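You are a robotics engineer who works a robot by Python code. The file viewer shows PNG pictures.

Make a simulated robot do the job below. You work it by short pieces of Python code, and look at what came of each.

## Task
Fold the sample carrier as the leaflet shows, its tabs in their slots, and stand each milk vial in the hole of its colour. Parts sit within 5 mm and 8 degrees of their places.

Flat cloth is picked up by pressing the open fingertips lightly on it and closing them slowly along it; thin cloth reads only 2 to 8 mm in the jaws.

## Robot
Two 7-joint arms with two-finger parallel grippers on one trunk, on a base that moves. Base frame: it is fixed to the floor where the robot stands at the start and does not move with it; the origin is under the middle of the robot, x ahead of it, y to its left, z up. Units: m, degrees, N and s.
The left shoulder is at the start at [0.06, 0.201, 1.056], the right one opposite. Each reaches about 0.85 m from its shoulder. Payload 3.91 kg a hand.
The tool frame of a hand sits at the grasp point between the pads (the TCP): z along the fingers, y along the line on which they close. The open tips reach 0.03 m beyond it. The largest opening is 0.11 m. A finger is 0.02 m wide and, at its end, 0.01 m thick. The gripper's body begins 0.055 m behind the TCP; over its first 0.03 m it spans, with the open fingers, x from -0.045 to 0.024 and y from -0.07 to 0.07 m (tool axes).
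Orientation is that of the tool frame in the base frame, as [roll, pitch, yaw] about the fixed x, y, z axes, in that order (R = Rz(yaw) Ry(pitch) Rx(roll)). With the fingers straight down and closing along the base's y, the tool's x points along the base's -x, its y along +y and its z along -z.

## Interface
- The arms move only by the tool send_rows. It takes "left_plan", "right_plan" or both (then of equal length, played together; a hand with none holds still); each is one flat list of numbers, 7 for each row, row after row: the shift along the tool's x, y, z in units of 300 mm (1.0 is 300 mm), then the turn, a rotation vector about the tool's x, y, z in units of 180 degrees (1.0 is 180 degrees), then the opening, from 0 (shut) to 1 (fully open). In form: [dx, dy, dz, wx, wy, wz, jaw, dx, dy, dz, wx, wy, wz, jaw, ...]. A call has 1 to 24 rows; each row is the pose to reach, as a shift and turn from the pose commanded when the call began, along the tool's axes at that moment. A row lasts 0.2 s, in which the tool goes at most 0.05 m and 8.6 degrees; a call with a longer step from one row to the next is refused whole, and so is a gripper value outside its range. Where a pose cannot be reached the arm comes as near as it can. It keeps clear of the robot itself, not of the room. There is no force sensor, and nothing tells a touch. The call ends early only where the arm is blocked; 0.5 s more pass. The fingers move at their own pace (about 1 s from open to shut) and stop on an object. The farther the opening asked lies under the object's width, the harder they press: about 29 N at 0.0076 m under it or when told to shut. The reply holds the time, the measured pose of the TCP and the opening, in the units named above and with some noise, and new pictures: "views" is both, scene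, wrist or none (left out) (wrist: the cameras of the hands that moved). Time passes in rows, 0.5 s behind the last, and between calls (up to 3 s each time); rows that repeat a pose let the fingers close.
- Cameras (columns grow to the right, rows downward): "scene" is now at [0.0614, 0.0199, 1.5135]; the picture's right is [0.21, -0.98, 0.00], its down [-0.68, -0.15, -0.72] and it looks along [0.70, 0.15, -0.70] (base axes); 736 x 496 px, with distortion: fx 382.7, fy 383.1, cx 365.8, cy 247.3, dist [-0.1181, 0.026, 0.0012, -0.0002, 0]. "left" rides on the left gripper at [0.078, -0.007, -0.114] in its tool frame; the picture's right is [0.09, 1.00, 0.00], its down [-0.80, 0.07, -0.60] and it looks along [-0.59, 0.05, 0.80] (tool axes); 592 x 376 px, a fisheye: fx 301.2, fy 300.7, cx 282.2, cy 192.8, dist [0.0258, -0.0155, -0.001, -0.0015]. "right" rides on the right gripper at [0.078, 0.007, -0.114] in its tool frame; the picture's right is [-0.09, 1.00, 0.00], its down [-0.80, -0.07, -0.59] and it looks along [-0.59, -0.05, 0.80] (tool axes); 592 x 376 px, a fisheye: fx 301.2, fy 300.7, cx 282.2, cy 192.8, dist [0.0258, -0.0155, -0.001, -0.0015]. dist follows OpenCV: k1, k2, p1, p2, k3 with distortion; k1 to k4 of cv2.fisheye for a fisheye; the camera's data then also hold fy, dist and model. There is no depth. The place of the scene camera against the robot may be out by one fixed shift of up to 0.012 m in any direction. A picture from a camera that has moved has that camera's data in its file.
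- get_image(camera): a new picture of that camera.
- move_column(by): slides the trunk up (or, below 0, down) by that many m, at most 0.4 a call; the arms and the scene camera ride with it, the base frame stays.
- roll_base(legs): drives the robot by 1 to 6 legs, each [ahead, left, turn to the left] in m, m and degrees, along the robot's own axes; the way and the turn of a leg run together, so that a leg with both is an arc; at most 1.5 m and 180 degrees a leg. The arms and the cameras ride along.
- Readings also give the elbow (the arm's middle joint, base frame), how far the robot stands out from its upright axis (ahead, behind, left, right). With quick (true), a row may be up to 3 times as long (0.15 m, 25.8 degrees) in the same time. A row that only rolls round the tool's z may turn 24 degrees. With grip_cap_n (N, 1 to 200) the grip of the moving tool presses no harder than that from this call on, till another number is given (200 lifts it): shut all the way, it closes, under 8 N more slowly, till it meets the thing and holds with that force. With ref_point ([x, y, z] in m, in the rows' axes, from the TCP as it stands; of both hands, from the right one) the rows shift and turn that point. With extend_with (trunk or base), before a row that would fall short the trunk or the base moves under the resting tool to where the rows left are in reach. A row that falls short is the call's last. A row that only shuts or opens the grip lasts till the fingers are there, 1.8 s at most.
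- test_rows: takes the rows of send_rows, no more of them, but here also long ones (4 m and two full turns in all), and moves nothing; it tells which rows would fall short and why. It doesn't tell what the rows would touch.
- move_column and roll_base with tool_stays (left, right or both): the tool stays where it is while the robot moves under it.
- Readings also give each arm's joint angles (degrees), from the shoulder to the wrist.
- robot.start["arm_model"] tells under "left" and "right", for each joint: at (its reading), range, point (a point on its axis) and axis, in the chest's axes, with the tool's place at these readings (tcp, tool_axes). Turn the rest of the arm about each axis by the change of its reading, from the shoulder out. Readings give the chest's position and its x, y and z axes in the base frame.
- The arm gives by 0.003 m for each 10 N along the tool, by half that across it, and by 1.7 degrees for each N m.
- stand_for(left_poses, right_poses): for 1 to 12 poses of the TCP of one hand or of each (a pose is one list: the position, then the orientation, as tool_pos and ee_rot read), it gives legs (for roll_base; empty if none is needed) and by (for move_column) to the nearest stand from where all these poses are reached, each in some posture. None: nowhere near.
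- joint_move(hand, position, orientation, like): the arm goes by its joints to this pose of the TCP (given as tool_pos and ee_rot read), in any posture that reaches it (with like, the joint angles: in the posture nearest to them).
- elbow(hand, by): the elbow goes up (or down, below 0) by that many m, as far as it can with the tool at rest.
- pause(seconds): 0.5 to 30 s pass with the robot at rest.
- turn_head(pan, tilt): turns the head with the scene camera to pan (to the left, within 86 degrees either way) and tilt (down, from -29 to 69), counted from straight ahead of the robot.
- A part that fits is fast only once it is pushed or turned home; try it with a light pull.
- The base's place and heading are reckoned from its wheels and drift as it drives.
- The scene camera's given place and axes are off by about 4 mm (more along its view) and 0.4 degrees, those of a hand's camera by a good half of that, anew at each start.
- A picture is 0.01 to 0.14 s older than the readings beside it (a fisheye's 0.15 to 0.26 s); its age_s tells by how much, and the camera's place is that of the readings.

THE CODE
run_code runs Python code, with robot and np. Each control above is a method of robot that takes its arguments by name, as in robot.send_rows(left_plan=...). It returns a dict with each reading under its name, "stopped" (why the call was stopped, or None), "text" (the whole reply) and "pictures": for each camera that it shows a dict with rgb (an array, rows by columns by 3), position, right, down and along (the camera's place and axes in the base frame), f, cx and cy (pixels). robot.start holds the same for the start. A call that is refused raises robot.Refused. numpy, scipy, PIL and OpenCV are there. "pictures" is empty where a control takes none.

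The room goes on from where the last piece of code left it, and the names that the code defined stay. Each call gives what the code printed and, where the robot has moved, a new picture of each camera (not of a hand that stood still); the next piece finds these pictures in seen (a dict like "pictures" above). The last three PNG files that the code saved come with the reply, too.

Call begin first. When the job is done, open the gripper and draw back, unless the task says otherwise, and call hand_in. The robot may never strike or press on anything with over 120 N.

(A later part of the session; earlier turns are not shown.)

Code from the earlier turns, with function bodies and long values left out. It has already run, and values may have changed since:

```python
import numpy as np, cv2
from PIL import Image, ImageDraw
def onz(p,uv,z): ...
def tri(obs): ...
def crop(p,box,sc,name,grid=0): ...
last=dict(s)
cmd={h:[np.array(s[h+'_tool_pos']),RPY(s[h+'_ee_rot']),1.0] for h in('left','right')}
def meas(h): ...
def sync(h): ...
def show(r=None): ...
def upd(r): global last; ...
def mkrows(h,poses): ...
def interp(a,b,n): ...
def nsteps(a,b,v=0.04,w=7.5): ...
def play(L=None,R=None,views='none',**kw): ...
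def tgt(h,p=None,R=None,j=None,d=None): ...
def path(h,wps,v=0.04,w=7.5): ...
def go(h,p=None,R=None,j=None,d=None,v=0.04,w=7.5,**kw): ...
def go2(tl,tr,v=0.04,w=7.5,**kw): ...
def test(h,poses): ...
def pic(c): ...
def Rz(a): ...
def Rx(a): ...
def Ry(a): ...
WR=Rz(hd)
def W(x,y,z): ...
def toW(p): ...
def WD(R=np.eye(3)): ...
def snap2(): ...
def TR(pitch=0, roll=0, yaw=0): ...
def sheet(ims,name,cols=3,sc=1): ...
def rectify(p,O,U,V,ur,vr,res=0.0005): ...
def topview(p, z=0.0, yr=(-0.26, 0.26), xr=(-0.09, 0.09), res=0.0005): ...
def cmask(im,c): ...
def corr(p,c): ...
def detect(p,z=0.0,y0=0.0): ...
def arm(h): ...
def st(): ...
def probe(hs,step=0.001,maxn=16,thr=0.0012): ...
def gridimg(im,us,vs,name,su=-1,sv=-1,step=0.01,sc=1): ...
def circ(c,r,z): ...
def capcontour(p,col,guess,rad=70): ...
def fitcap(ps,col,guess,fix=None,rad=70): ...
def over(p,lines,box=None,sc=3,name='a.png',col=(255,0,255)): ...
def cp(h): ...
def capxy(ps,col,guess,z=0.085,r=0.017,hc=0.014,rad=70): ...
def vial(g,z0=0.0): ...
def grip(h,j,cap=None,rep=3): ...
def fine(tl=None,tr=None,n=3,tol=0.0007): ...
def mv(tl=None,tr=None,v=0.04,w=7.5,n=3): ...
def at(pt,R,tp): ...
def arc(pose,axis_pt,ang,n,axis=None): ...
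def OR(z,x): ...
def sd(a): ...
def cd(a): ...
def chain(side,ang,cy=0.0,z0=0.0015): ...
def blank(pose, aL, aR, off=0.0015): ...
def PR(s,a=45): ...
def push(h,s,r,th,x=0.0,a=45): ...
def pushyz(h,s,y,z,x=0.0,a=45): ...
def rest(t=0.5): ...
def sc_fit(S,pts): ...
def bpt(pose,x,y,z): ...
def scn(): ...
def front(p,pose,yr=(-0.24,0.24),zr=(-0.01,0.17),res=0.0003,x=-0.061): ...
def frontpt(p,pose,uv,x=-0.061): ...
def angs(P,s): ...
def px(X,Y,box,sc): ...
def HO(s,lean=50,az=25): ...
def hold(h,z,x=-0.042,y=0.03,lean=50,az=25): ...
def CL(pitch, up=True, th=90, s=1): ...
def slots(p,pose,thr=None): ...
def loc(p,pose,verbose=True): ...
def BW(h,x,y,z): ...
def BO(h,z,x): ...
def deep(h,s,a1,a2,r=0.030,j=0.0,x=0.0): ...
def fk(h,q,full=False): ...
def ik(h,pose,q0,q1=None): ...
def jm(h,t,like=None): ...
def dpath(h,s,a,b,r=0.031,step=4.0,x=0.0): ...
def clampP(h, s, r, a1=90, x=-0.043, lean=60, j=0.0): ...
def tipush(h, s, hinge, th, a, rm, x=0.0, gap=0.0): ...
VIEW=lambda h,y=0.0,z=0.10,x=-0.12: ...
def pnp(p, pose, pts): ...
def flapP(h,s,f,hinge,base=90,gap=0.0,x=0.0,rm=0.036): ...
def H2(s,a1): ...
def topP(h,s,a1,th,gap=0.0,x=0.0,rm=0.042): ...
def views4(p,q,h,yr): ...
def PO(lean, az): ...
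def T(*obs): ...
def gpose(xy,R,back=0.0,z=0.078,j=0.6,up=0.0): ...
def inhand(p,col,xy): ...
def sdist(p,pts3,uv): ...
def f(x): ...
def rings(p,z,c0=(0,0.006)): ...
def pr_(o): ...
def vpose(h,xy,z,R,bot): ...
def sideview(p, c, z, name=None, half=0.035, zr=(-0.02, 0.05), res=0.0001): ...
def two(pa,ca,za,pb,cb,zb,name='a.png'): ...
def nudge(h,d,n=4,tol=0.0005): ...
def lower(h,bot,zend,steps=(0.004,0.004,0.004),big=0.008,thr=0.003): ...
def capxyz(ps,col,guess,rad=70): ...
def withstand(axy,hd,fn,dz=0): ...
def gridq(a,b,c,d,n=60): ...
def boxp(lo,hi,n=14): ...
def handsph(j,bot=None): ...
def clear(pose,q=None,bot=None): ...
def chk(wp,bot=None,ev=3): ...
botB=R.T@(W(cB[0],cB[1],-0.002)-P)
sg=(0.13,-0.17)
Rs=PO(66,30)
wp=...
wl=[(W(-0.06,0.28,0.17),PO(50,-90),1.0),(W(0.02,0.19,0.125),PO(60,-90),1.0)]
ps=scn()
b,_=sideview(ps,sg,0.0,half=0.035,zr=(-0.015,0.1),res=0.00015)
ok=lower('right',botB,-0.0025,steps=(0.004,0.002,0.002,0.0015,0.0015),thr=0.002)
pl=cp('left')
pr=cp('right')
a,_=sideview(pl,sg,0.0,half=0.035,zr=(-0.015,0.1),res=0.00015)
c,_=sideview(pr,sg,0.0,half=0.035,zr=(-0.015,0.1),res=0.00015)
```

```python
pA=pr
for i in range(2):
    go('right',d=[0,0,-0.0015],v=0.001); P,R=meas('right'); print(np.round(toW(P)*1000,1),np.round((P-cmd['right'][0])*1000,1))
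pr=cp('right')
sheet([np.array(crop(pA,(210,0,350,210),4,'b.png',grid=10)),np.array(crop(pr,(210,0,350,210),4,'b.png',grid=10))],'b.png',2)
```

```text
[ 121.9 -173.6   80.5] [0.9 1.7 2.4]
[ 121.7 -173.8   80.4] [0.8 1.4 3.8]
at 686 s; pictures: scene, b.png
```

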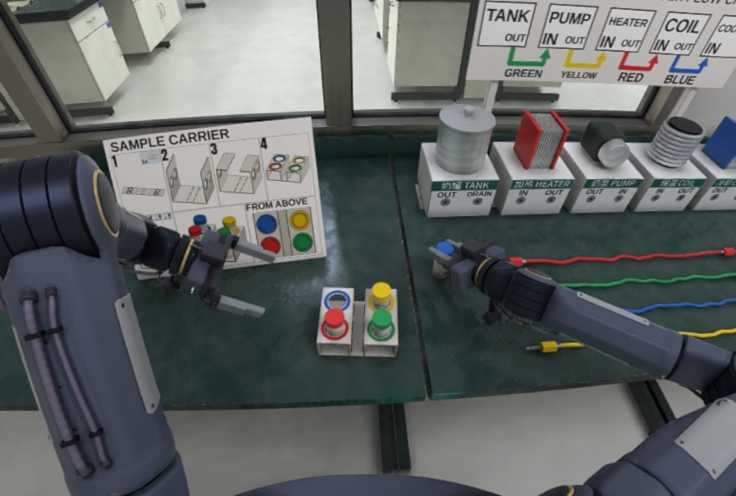

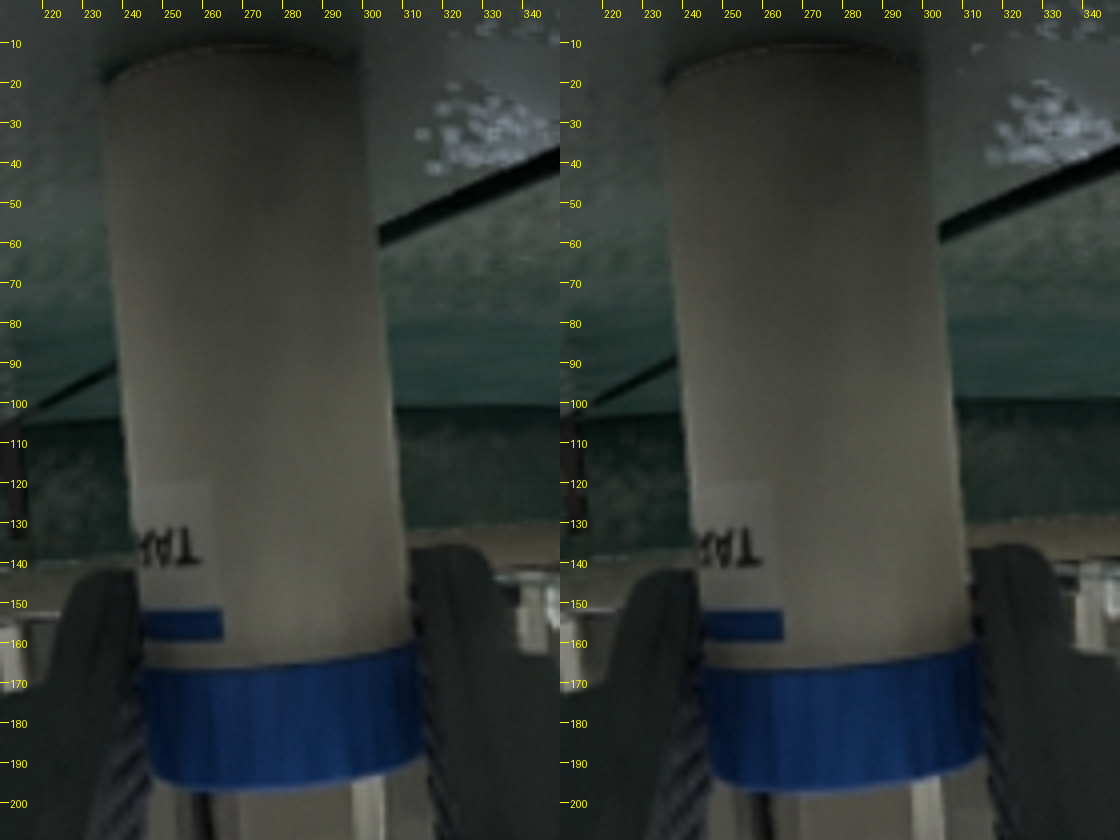

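```python
go('right',d=[0,0,0.0027],v=0.001)
grip('right',0.6,rep=5)
P,R=meas('right'); go('right',d=-R[:,2]*0.06+np.array([0,0,0.02]),v=0.012)
pr=cp('right'); prA=pr; x,e=capxyz([pr],'blue',(0.131,-0.169)); print(x,e)
wp=[(W(0.08,-0.2,0.2),PO(45,20),0.6),(W(0.131,-0.169,0.18),TR(),0.6),(W(0.131,-0.169,0.15),TR(),0.6)]
print(test('right',wp+[(W(0.131,-0.169,0.09),TR(),0.6),(W(0.131,-0.169,0.21),TR(),0.6),(W(0.026,0.046,0.21),TR(),0.6),(W(0.026,0.046,0.09),TR(),0.6)]))
sync('right'); play(R=path('right',wp,v=0.025)); st()
pr=cp('right'); b3,e=capxy([pr],'blue',(0.131,-0.169),z=0.083); print(b3,e)
over(pr,vial(b3,-0.002),None,2,'a.png')
```

```text
[ 0.1277 -0.1714  0.0824] 0.5097401817239694
every row is in reach
left W [ 17.6 188.3 126.3] err [-2.4 -1.7  1.3] rot err [-0.1  0.3 -0.2] open 0.1096 q [-5.8, 40.7, -40.1, 94.5, 57.4, 87.2, -143.9]
right W [ 131.6 -166.3  152.1] err [0.6 2.7 2.1] rot err [-0.1  0.  -0.3] open 0.0664 q [15.8, 55.1, 54.8, 67.9, 120.1, -89.0, -142.5]
t 693.0 None
[ 0.1301 -0.1704] 1.062616452724313
at 693 s; pictures: scene, right, a.png
```

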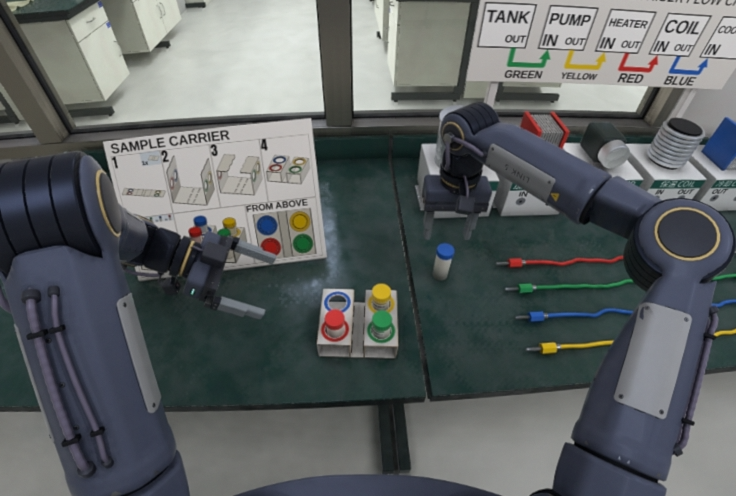

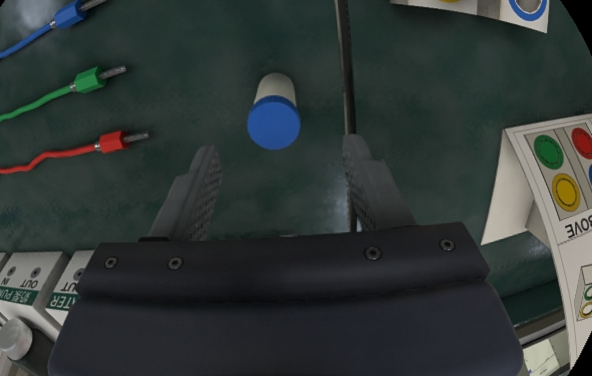

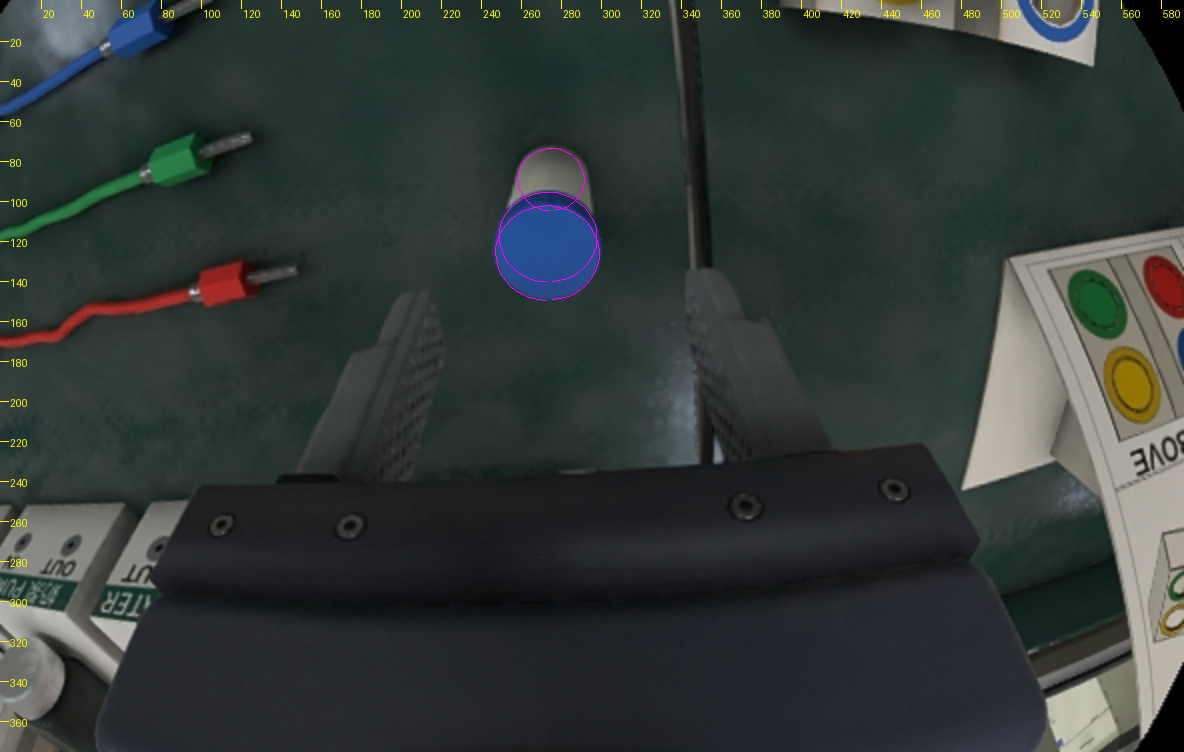

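```python
mv(None,(W(b3[0],b3[1],0.115),TR(),0.6),v=0.02)
mv(None,(W(b3[0],b3[1],0.088),TR(),0.6),v=0.01)
pr=cp('right'); b4,e=capxy([pr],'blue',b3,z=0.083); P,R=meas('right'); d=np.r_[b4-toW(P)[:2],0]; print(b4,e,d)
over(pr,vial(b4,-0.002),(180,60,400,260),4,'b.png')
if e<2 and np.linalg.norm(d)<0.006:
    if np.linalg.norm(d)>0.001: nudge('right',d,n=2)
    grip('right',0.38,rep=3); grip('right',0,cap=15,rep=6); st()
    P,R=meas('right'); botB=R.T@(W(b4[0],b4[1],-0.002)-P); botB[1]=0; print(botB)
    go('right',d=[0,0,0.03],v=0.01)
    pr=cp('right'); P,R=pr['tool']; b=toW(P+R@botB)
    over(pr,vial(b[:2],b[2]),(180,60,400,260),4,'a.png')
```

```text
[ 0.1311 -0.1673] 1.2946986779323022 [0.0012 0.0017 0.    ]
left W [ 17.5 188.2 126.2] err [-2.5 -1.8  1.2] rot err [-0.1  0.3 -0.2] open 0.1096 q [-5.8, 40.7, -40.1, 94.5, 57.4, 87.2, -143.9]
right W [ 130.3 -166.9   89.4] err [-0.3  1.   1.5] rot err [0.3 0.3 0.2] open 0.0335 q [18.6, 59.3, 52.8, 72.1, 117.2, -82.3, -141.2]
t 702.5 None
[-0.0014  0.      0.0914]
at 703 s; pictures: scene, right, b.png, a.png
```

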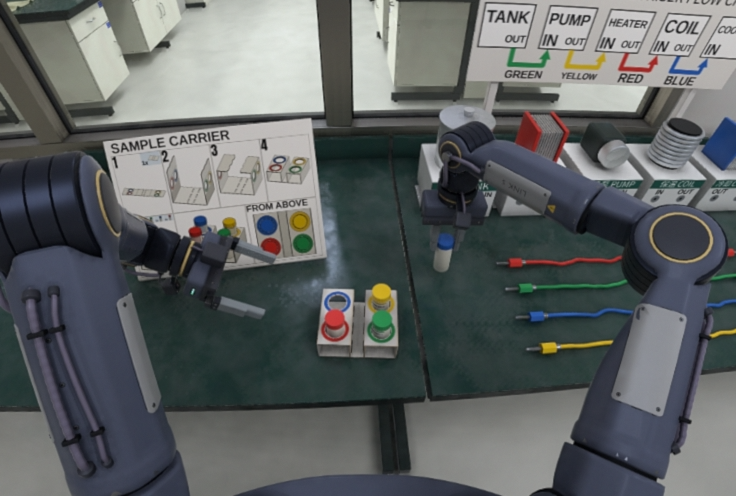

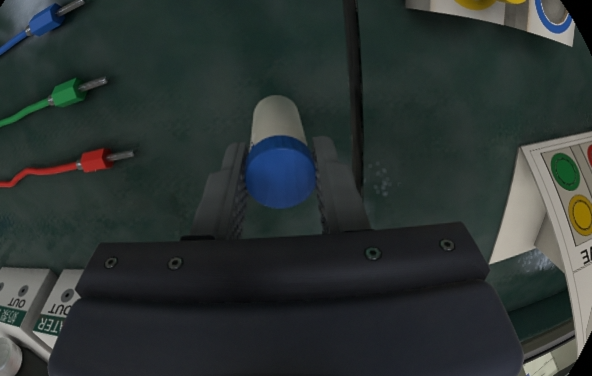

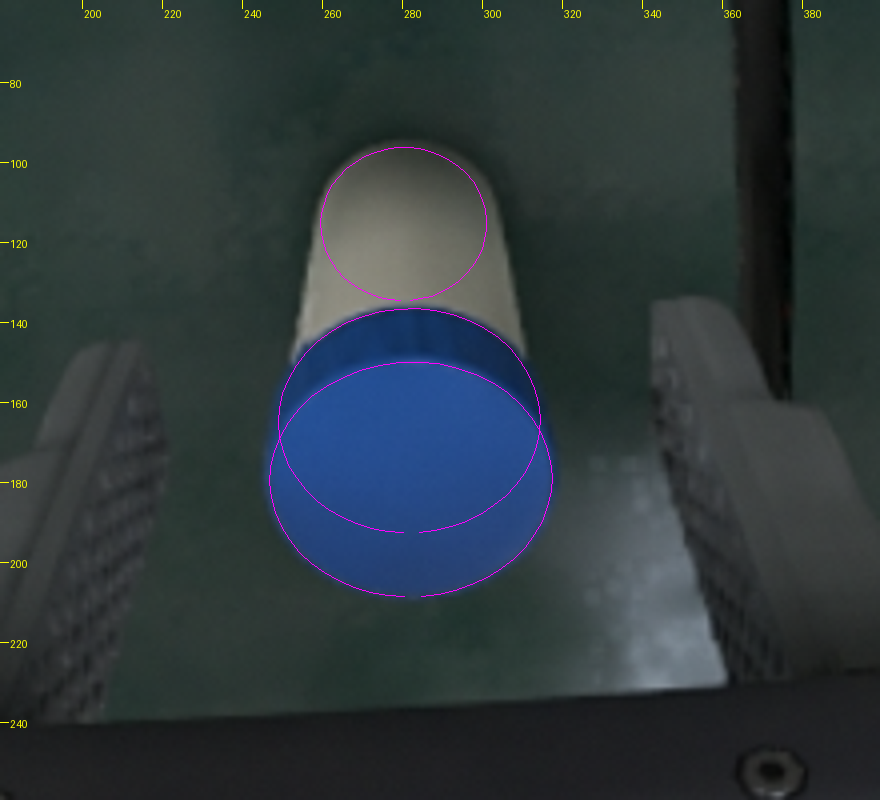

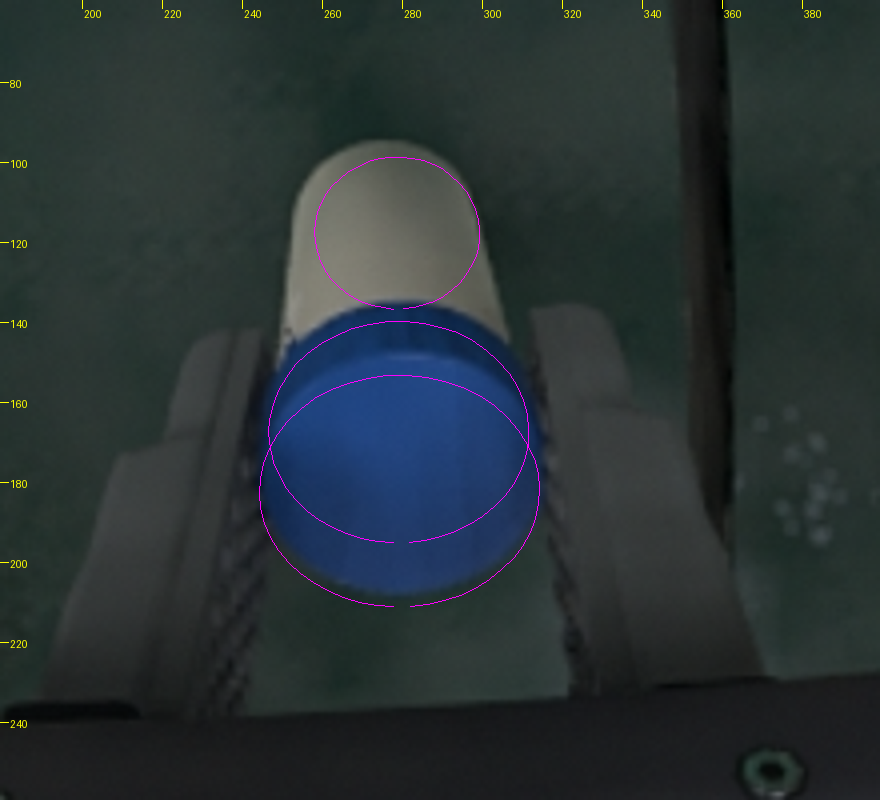

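```python
botB=np.array([0.0008,-0.0018,0.0905]); hb=(0.0262,0.046)
wp=[vpose('right',(0.125,-0.16),0.115,TR(),botB),vpose('right',hb,0.115,TR(),botB)]
print(test('right',wp+[vpose('right',hb,0.0,TR(),botB)]))
sync('right'); play(R=path('right',wp,v=0.025))
mv(None,vpose('right',hb,0.066,TR(),botB),v=0.012); st()
pl=cp('left'); pr=cp('right')
two(pr,hb,0.0465,pl,hb,0.048); print(rings(pr,0.0465))
```

```text
every row is in reach
left W [ 17.5 188.8 126.1] err [-2.5 -1.2  1.1] rot err [-0.1  0.3 -0.2] open 0.1096 q [-5.8, 40.7, -40.1, 94.5, 57.4, 87.2, -143.9]
right W [ 27.   46.4 154.5] err [-0.  -1.4 -2. ] rot err [ 0.1 -0.4  0.2] open 0.0334 q [-7.1, 59.8, 54.7, 76.5, 122.1, -86.5, -112.7]
t 710.1 None
u [-0.1 -1. ] [-1.   -0.06]
{'blue': (np.float64(0.027374907121539106), np.float64(0.04564651433863159), np.float64(0.02505372586801871), 405), 'red': (np.float64(-0.030697808782892334), np.float64(0.046812275659889165), np.float64(0.02532214274698054), 433), 'yellow': (np.float64(0.025339158898793037), np.float64(-0.03765267680097875), np.float64(0.025166865406740582), 415), 'green': (np.float64(-0.03052609998556014), np.float64(-0.036056291212336486), np.float64(0.025785792399955394), 159)}
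at 710 s; pictures: scene, right, a.png
```

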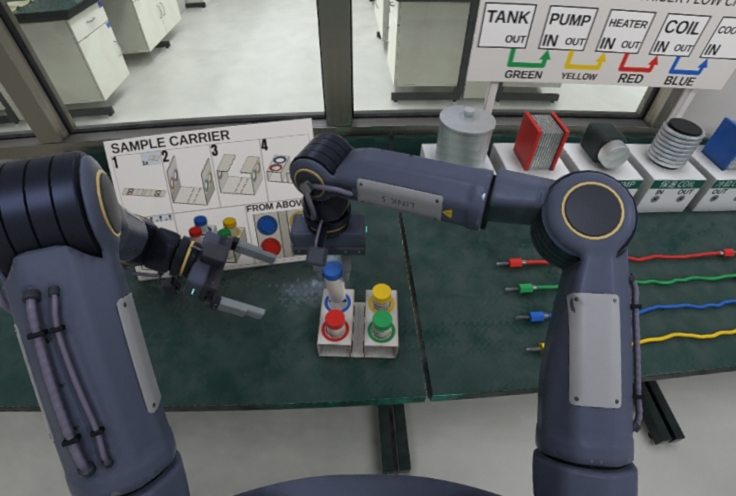

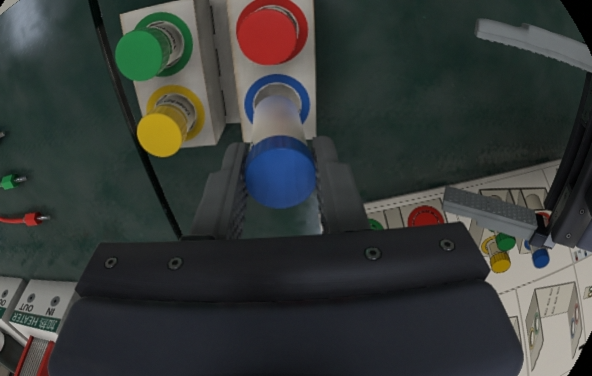

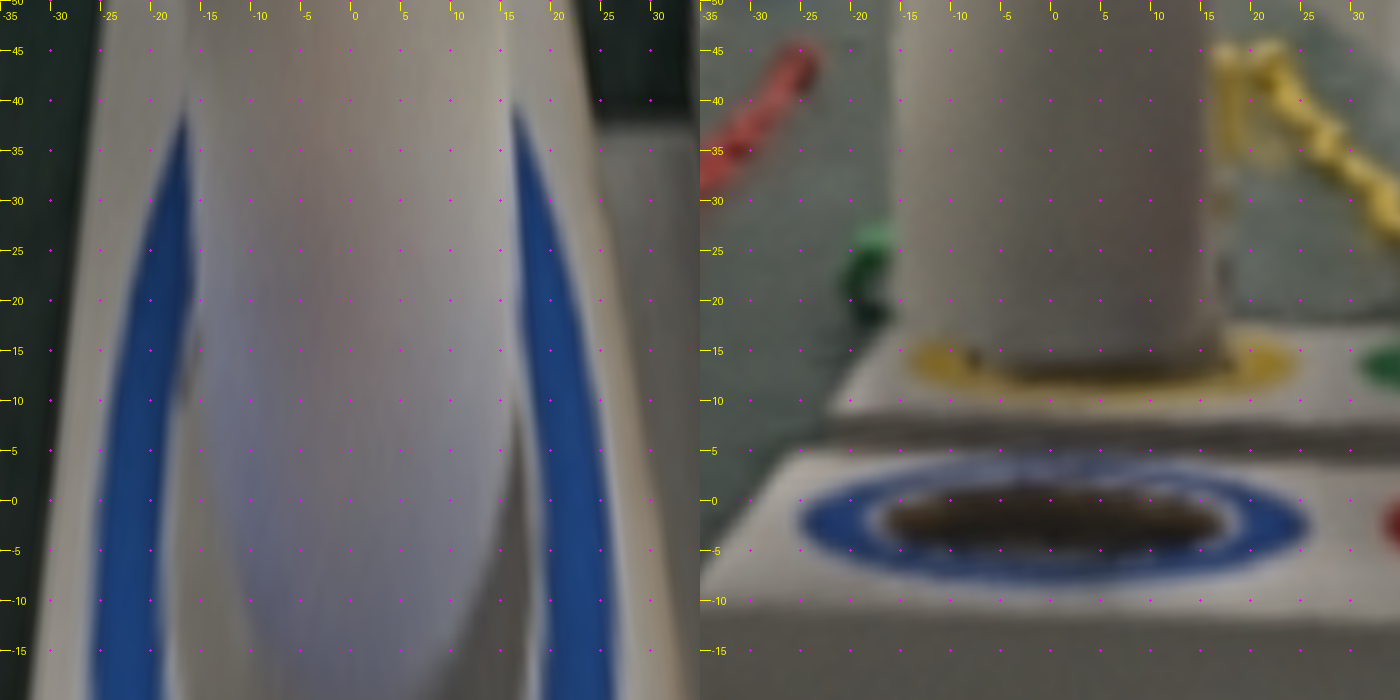

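```python
go('right',d=[0,0,-0.013],v=0.005); st()
pl=cp('left'); pr=cp('right')
two(pr,hb,0.0465,pl,hb,0.048)
```

```text
left W [ 17.5 188.8 126.1] err [-2.5 -1.2  1.1] rot err [-0.1  0.3 -0.2] open 0.1096 q [-5.8, 40.7, -40.1, 94.5, 57.4, 87.2, -143.9]
right W [ 27.6  46.4 141.7] err [ 0.6 -1.4 -1.8] rot err [ 0.1 -0.4  0.2] open 0.0334 q [-6.5, 60.7, 54.1, 77.4, 121.3, -85.1, -112.4]
t 711.2 None
u [-0.1 -1. ] [-1.   -0.06]
at 711 s; pictures: scene, right, a.png
```

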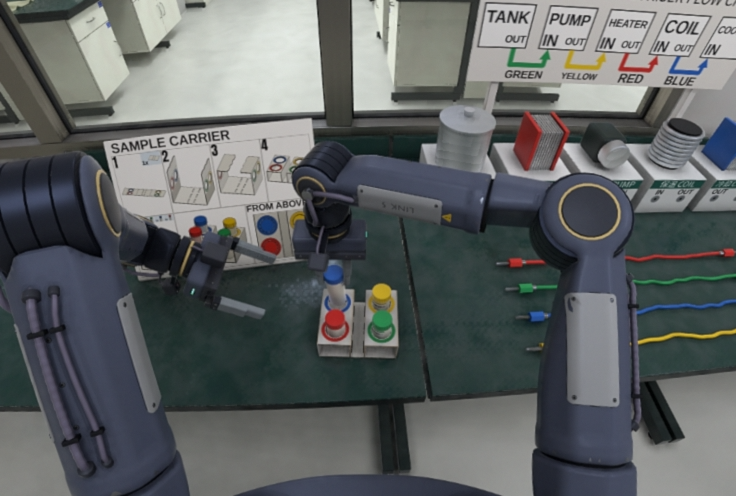

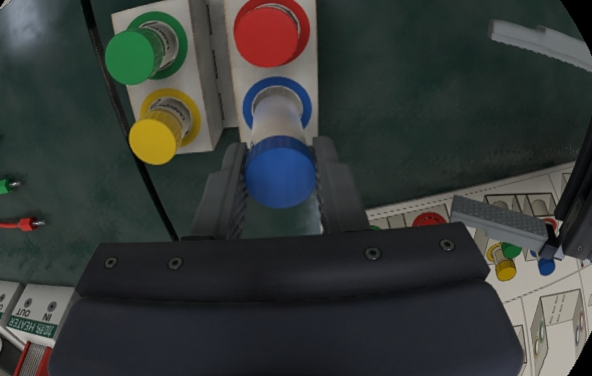

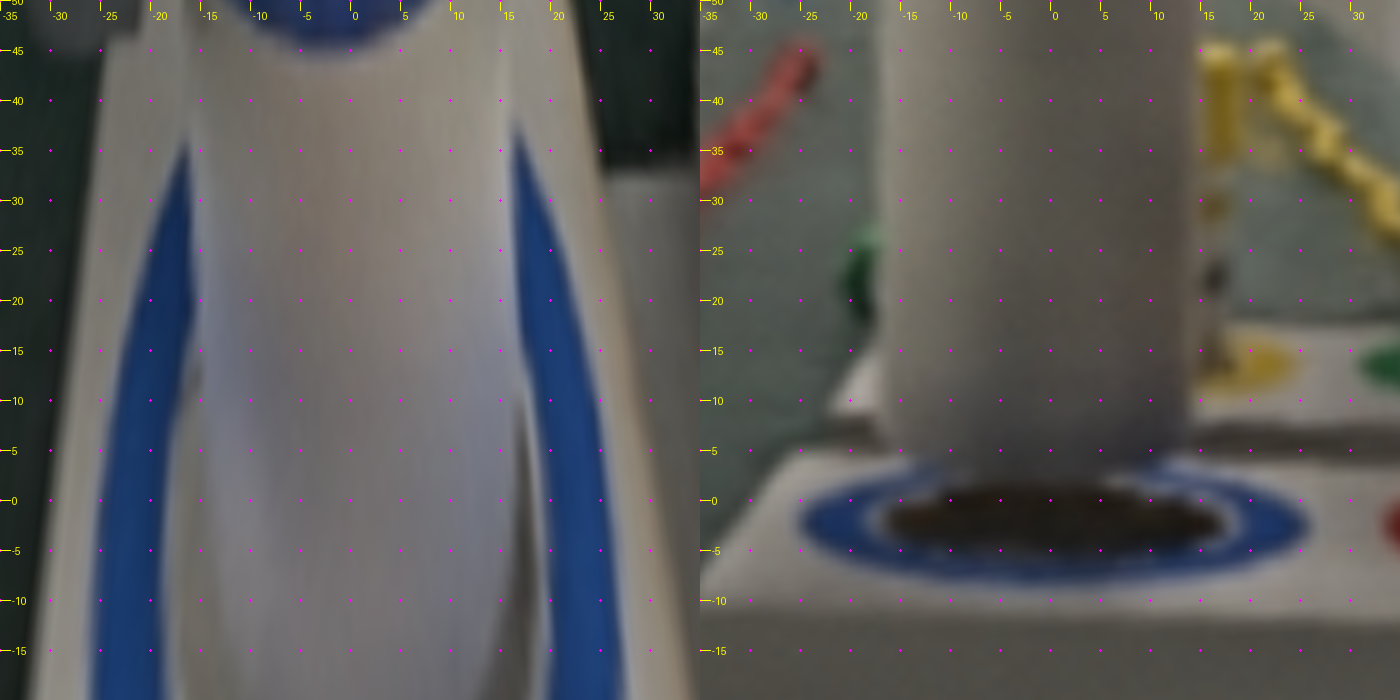

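```python
go('right',d=WR@np.array([-0.0017,0.0004,-0.001]),v=0.002); st()
pl=cp('left'); pr=cp('right')
two(pr,hb,0.0465,pl,hb,0.048)
```

```text
left W [ 17.5 188.8 126.1] err [-2.5 -1.2  1.1] rot err [-0.1  0.3 -0.2] open 0.1096 q [-5.8, 40.7, -40.1, 94.5, 57.4, 87.2, -143.9]
right W [ 28.3  47.  142.4] err [ 3.  -1.2 -0.1] rot err [ 0.1 -0.4  0.2] open 0.0334 q [-6.6, 60.7, 54.1, 77.5, 121.3, -85.0, -112.2]
t 711.8 None
u [-0.11 -0.99] [-1.   -0.06]
at 712 s; pictures: scene, a.png
```

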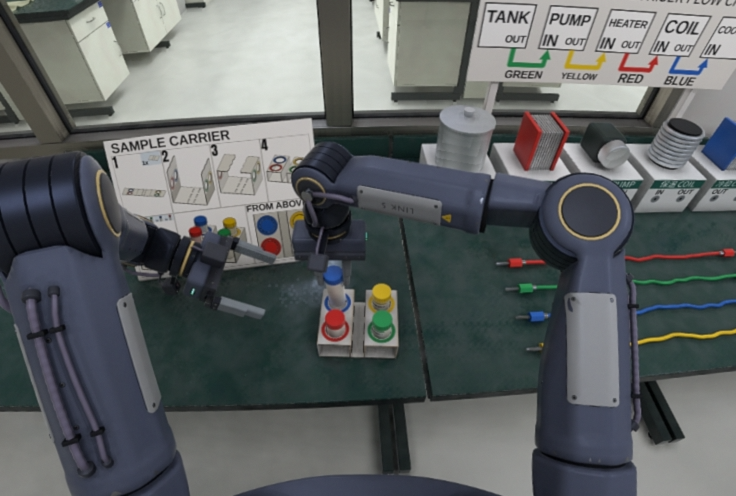

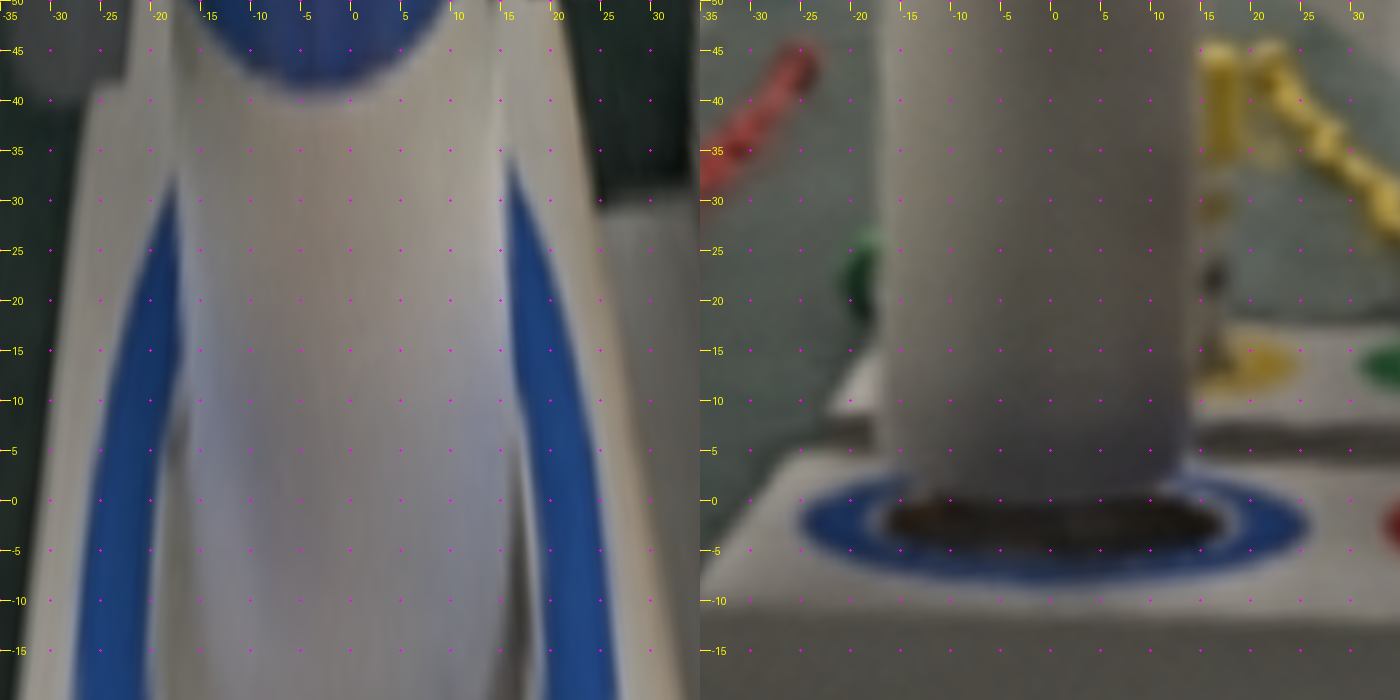

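```python
go('right',d=WR@np.array([-0.0017,0.0,0.0]),v=0.001); st()
pl=cp('left'); pr=cp('right')
two(pr,hb,0.0465,pl,hb,0.048)
```

```text
left W [ 17.5 188.8 126.1] err [-2.5 -1.2  1.1] rot err [-0.1  0.3 -0.2] open 0.1096 q [-5.8, 40.7, -40.1, 94.5, 57.4, 87.2, -143.9]
right W [ 23.9  46.9 141.9] err [ 0.3 -1.3 -0.6] rot err [ 0.1 -0.4  0.2] open 0.0334 q [-6.5, 60.5, 54.2, 78.1, 121.3, -84.9, -111.8]
t 712.5 None
u [-0.09 -1.  ] [-1.   -0.06]
at 713 s; pictures: scene, a.png
```

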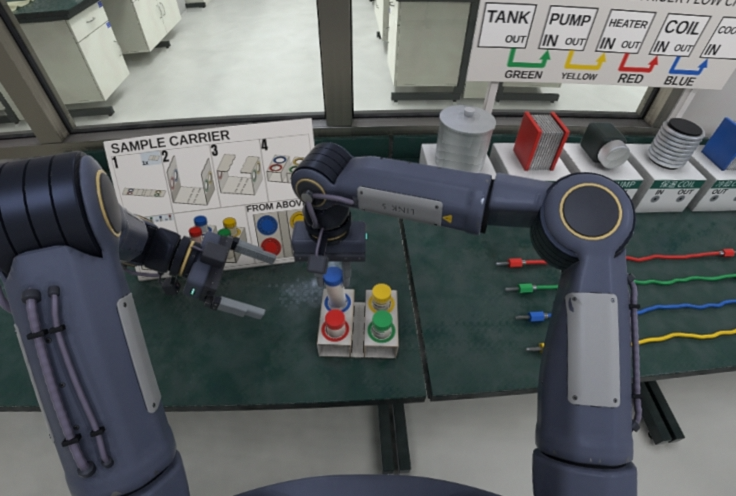

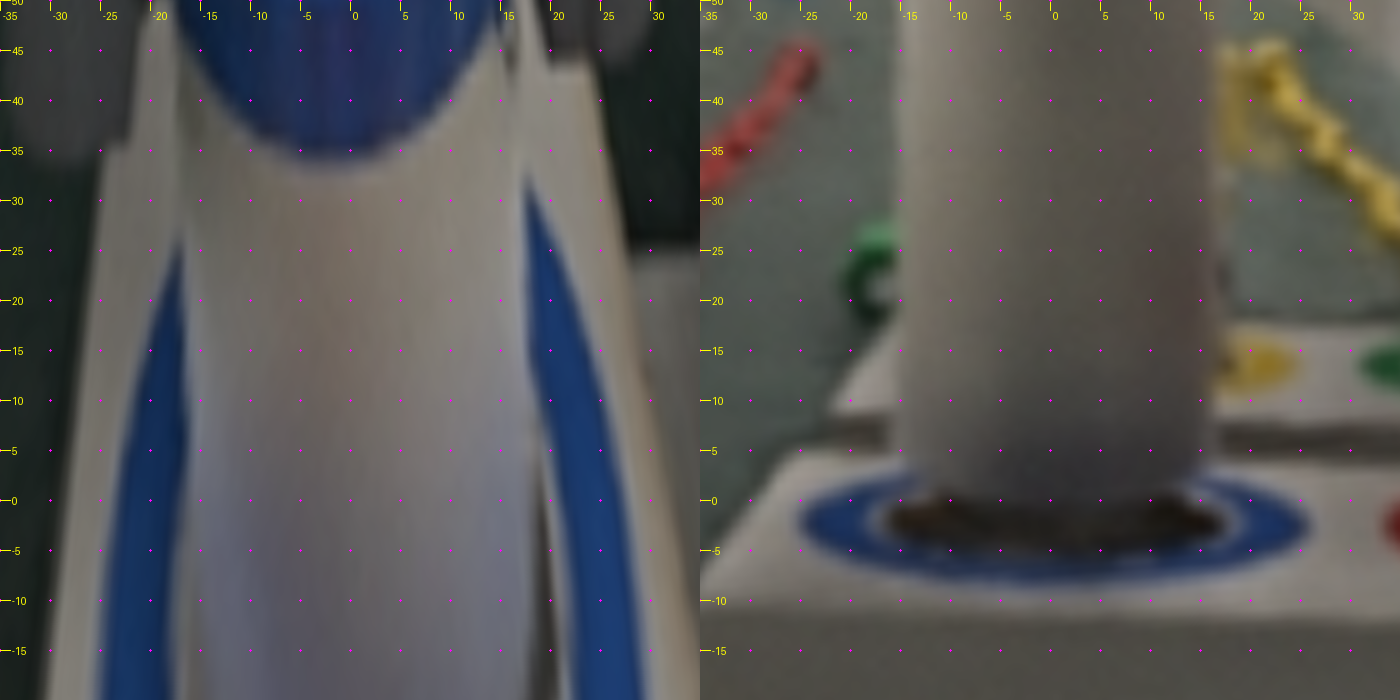

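```python
go('right',d=WR@np.array([0.0003,-0.0004,-0.003]),v=0.002)
ok=lower('right',botB,0.03,steps=(0.004,0.004,0.005,0.005)); print(ok)
pl=cp('left'); pr=cp('right')
two(pr,hb,0.0465,pl,hb,0.048)
```

```text
bottom [26.1 46.2 45.1] lag 0.8
bottom [24.4 46.2 39.7] lag -0.6
bottom [24.2 45.3 36.3] lag 1.0
bottom [23.4 45.9 30.2] lag -0.1
bottom [23.4 45.8 30.2] lag 0.2
True
u [-0.08 -1.  ] [-1.   -0.06]
at 717 s; pictures: scene, right, a.png
```

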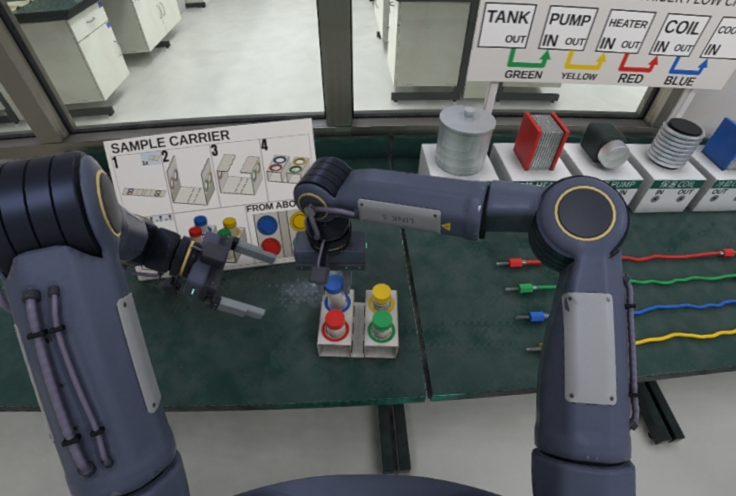

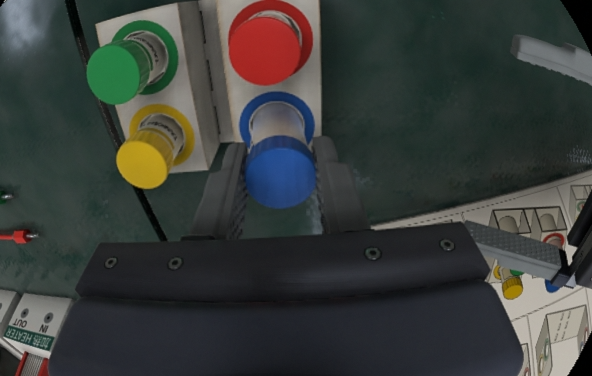

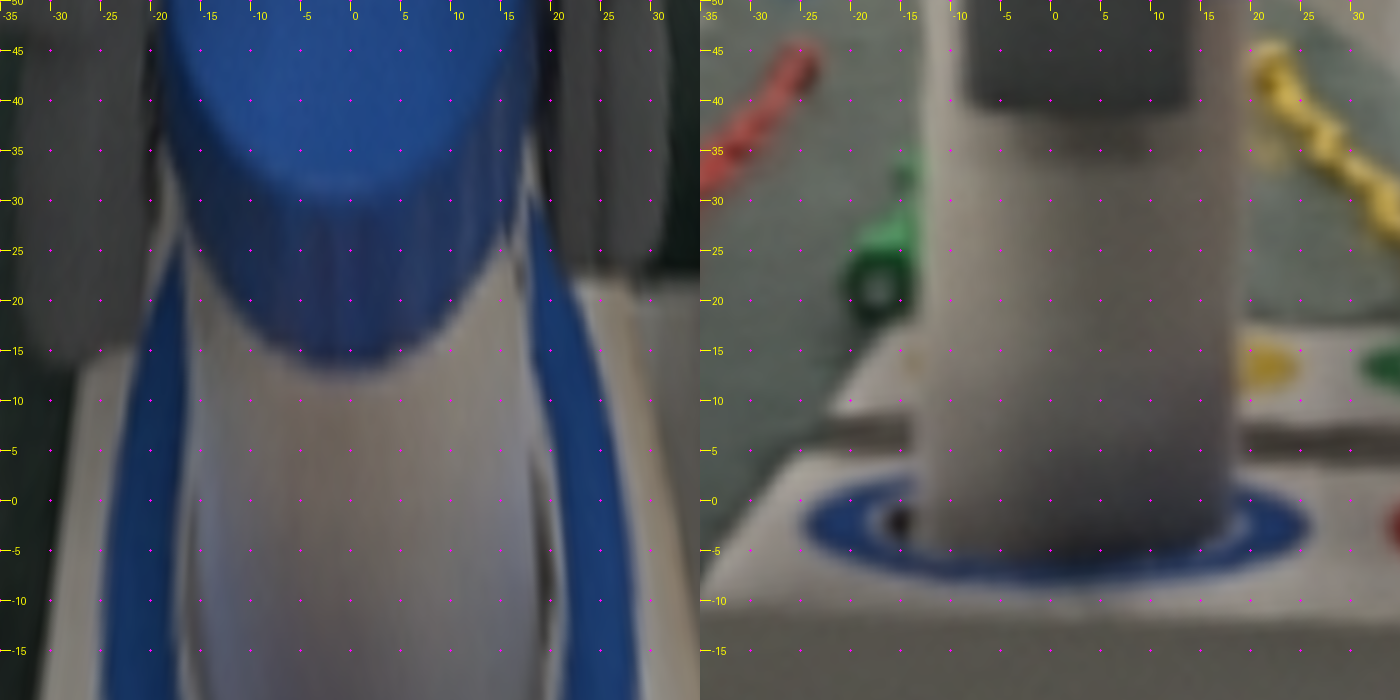

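```python
go('right',d=WR@np.array([0.0018,-0.0003,-0.005]),v=0.002)
ok=lower('right',botB,0.004,steps=(0.007,0.007,0.005)); print(ok)
pl=cp('left'); pr=cp('right')
a,ua=sideview(pl,(-0.003,0.0465),0.046,half=0.06,zr=(-0.015,0.055),res=0.0001); Image.fromarray(a).save('a.png')
```

```text
bottom [26.5 44.7 17.4] lag 0.0
bottom [27.2 46.6 10.1] lag -0.3
bottom [27.8 45.2  6. ] lag 0.6
bottom [27.7 46.1  3.5] lag -0.5
True
at 722 s; pictures: scene, right, a.png
```

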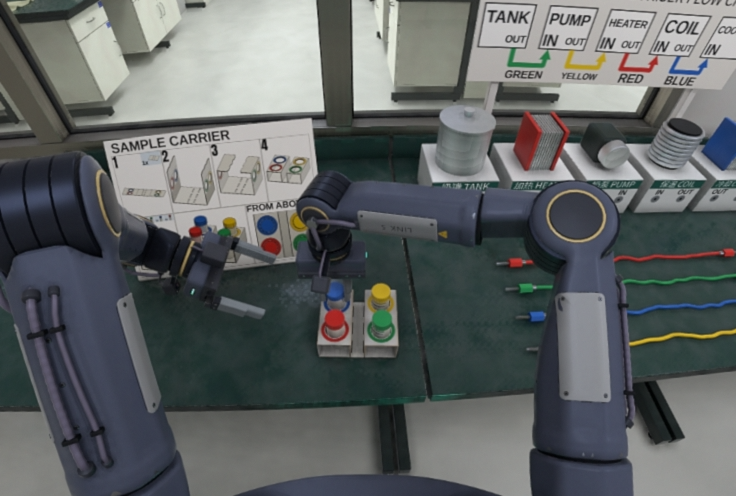

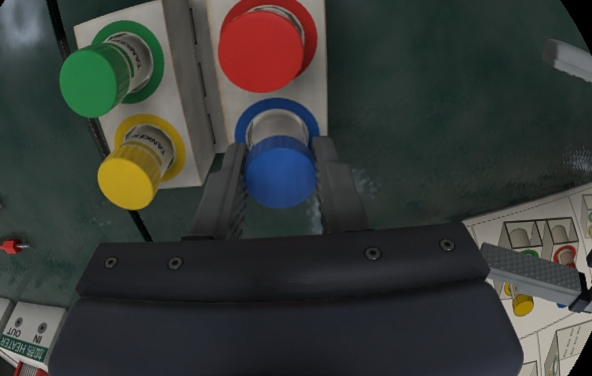

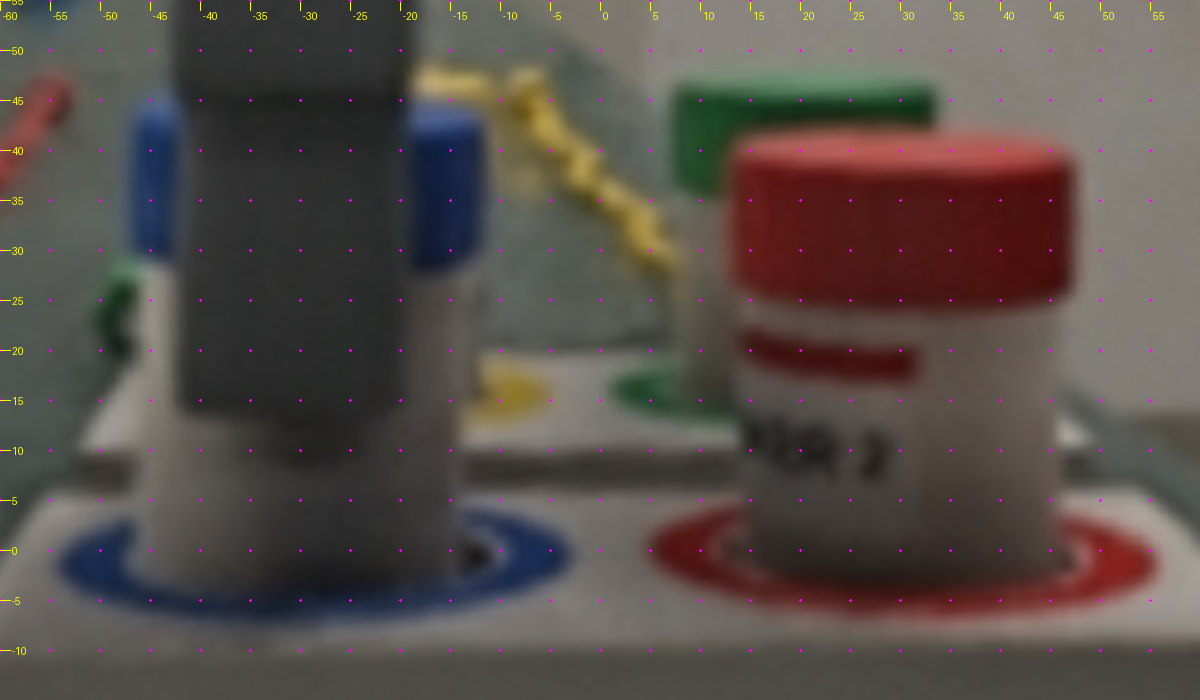

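```python
go('right',d=WR@np.array([-0.001,0,-0.004]),v=0.0015); st()
pl=cp('left'); pr=cp('right')
a,ua=sideview(pl,(-0.003,0.0465),0.046,half=0.06,zr=(-0.015,0.055),res=0.0001); Image.fromarray(a).save('a.png')
```

```text
left W [ 17.4 188.8 126.2] err [-2.6 -1.2  1.2] rot err [-0.1  0.2 -0.1] open 0.1096 q [-5.8, 40.7, -40.1, 94.5, 57.4, 87.2, -143.9]
right W [25.9 47.3 92.5] err [ 1.2 -0.2  0.7] rot err [ 0.1 -0.4  0.2] open 0.0334 q [-5.1, 64.3, 51.6, 80.9, 118.0, -79.4, -110.2]
t 722.4 None
at 722 s; pictures: scene, a.png
```

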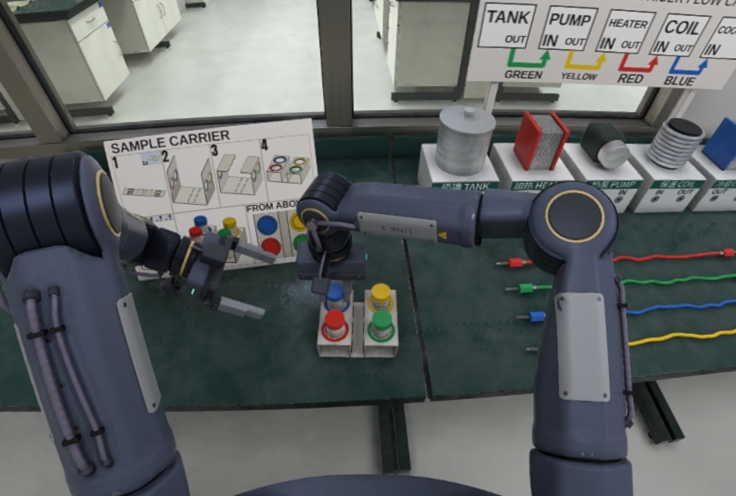

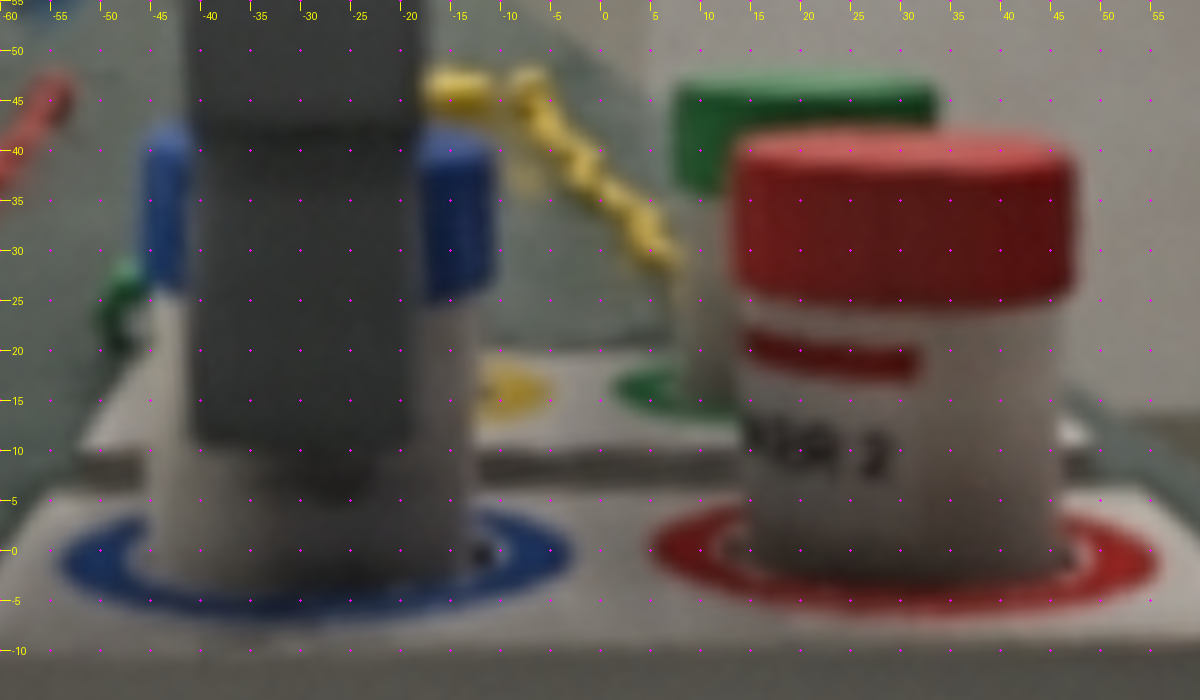

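```python
go('right',d=[0,0,-0.0007],v=0.001)
grip('right',0.5,rep=4)
go('right',d=[0,0,0.09],v=0.015)
mv(None,(W(-0.02,0.005,0.19),TR(),1.0),v=0.02,n=0); st()
pl=cp('left'); pr=cp('right')
a,ua=sideview(pl,(-0.003,0.0465),0.046,half=0.06,zr=(-0.05,0.055),res=0.00012); Image.fromarray(a).save('a.png')
crop(pr,(160,30,400,200),5,'b.png',grid=20)
rg=rings(pr,0.0465); print(rg)
for c in rg:
    x,e=capxy([pr],c,rg[c][:2],z=0.086,rad=32); print(c,x,e,np.round((x-np.array(rg[c][:2]))*1000,1))
```

```text
left W [ 17.7 188.7 126.1] err [-2.3 -1.3  1.1] rot err [-0.1  0.3 -0.2] open 0.1096 q [-5.8, 40.8, -40.1, 94.4, 57.5, 87.2, -143.8]
right W [-21.2   6.5 190. ] err [-1.2  1.5  0. ] rot err [ 0.2  0.1 -0.3] open 0.11 q [-0.6, 49.9, 59.7, 88.5, 127.6, -87.0, -109.3]
t 727.3 None
{'blue': (np.float64(0.024567986994730225), np.float64(0.049285720035030955), np.float64(0.025014439636641458), 396), 'red': (np.float64(-0.03373843760235445), np.float64(0.04956981656652177), np.float64(0.0253636498241967), 414), 'yellow': (np.float64(0.023902229908427924), np.float64(-0.034485785578765624), np.float64(0.02526258265861977), 416), 'green': (np.float64(-0.03394535506502888), np.float64(-0.03429097544650503), np.float64(0.02471162086935899), 270)}
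blue [0.0129 0.0454] 7.614915074458223 [-11.7  -3.9]
red [-0.0424  0.046 ] 6.8897457531791355 [-8.7 -3.6]
yellow [ 0.0118 -0.0301] 7.602344006102449 [-12.1   4.4]
green [-0.0422 -0.0296] 6.6774844391887385 [-8.3  4.7]
at 727 s; pictures: scene, right, a.png, b.png
```

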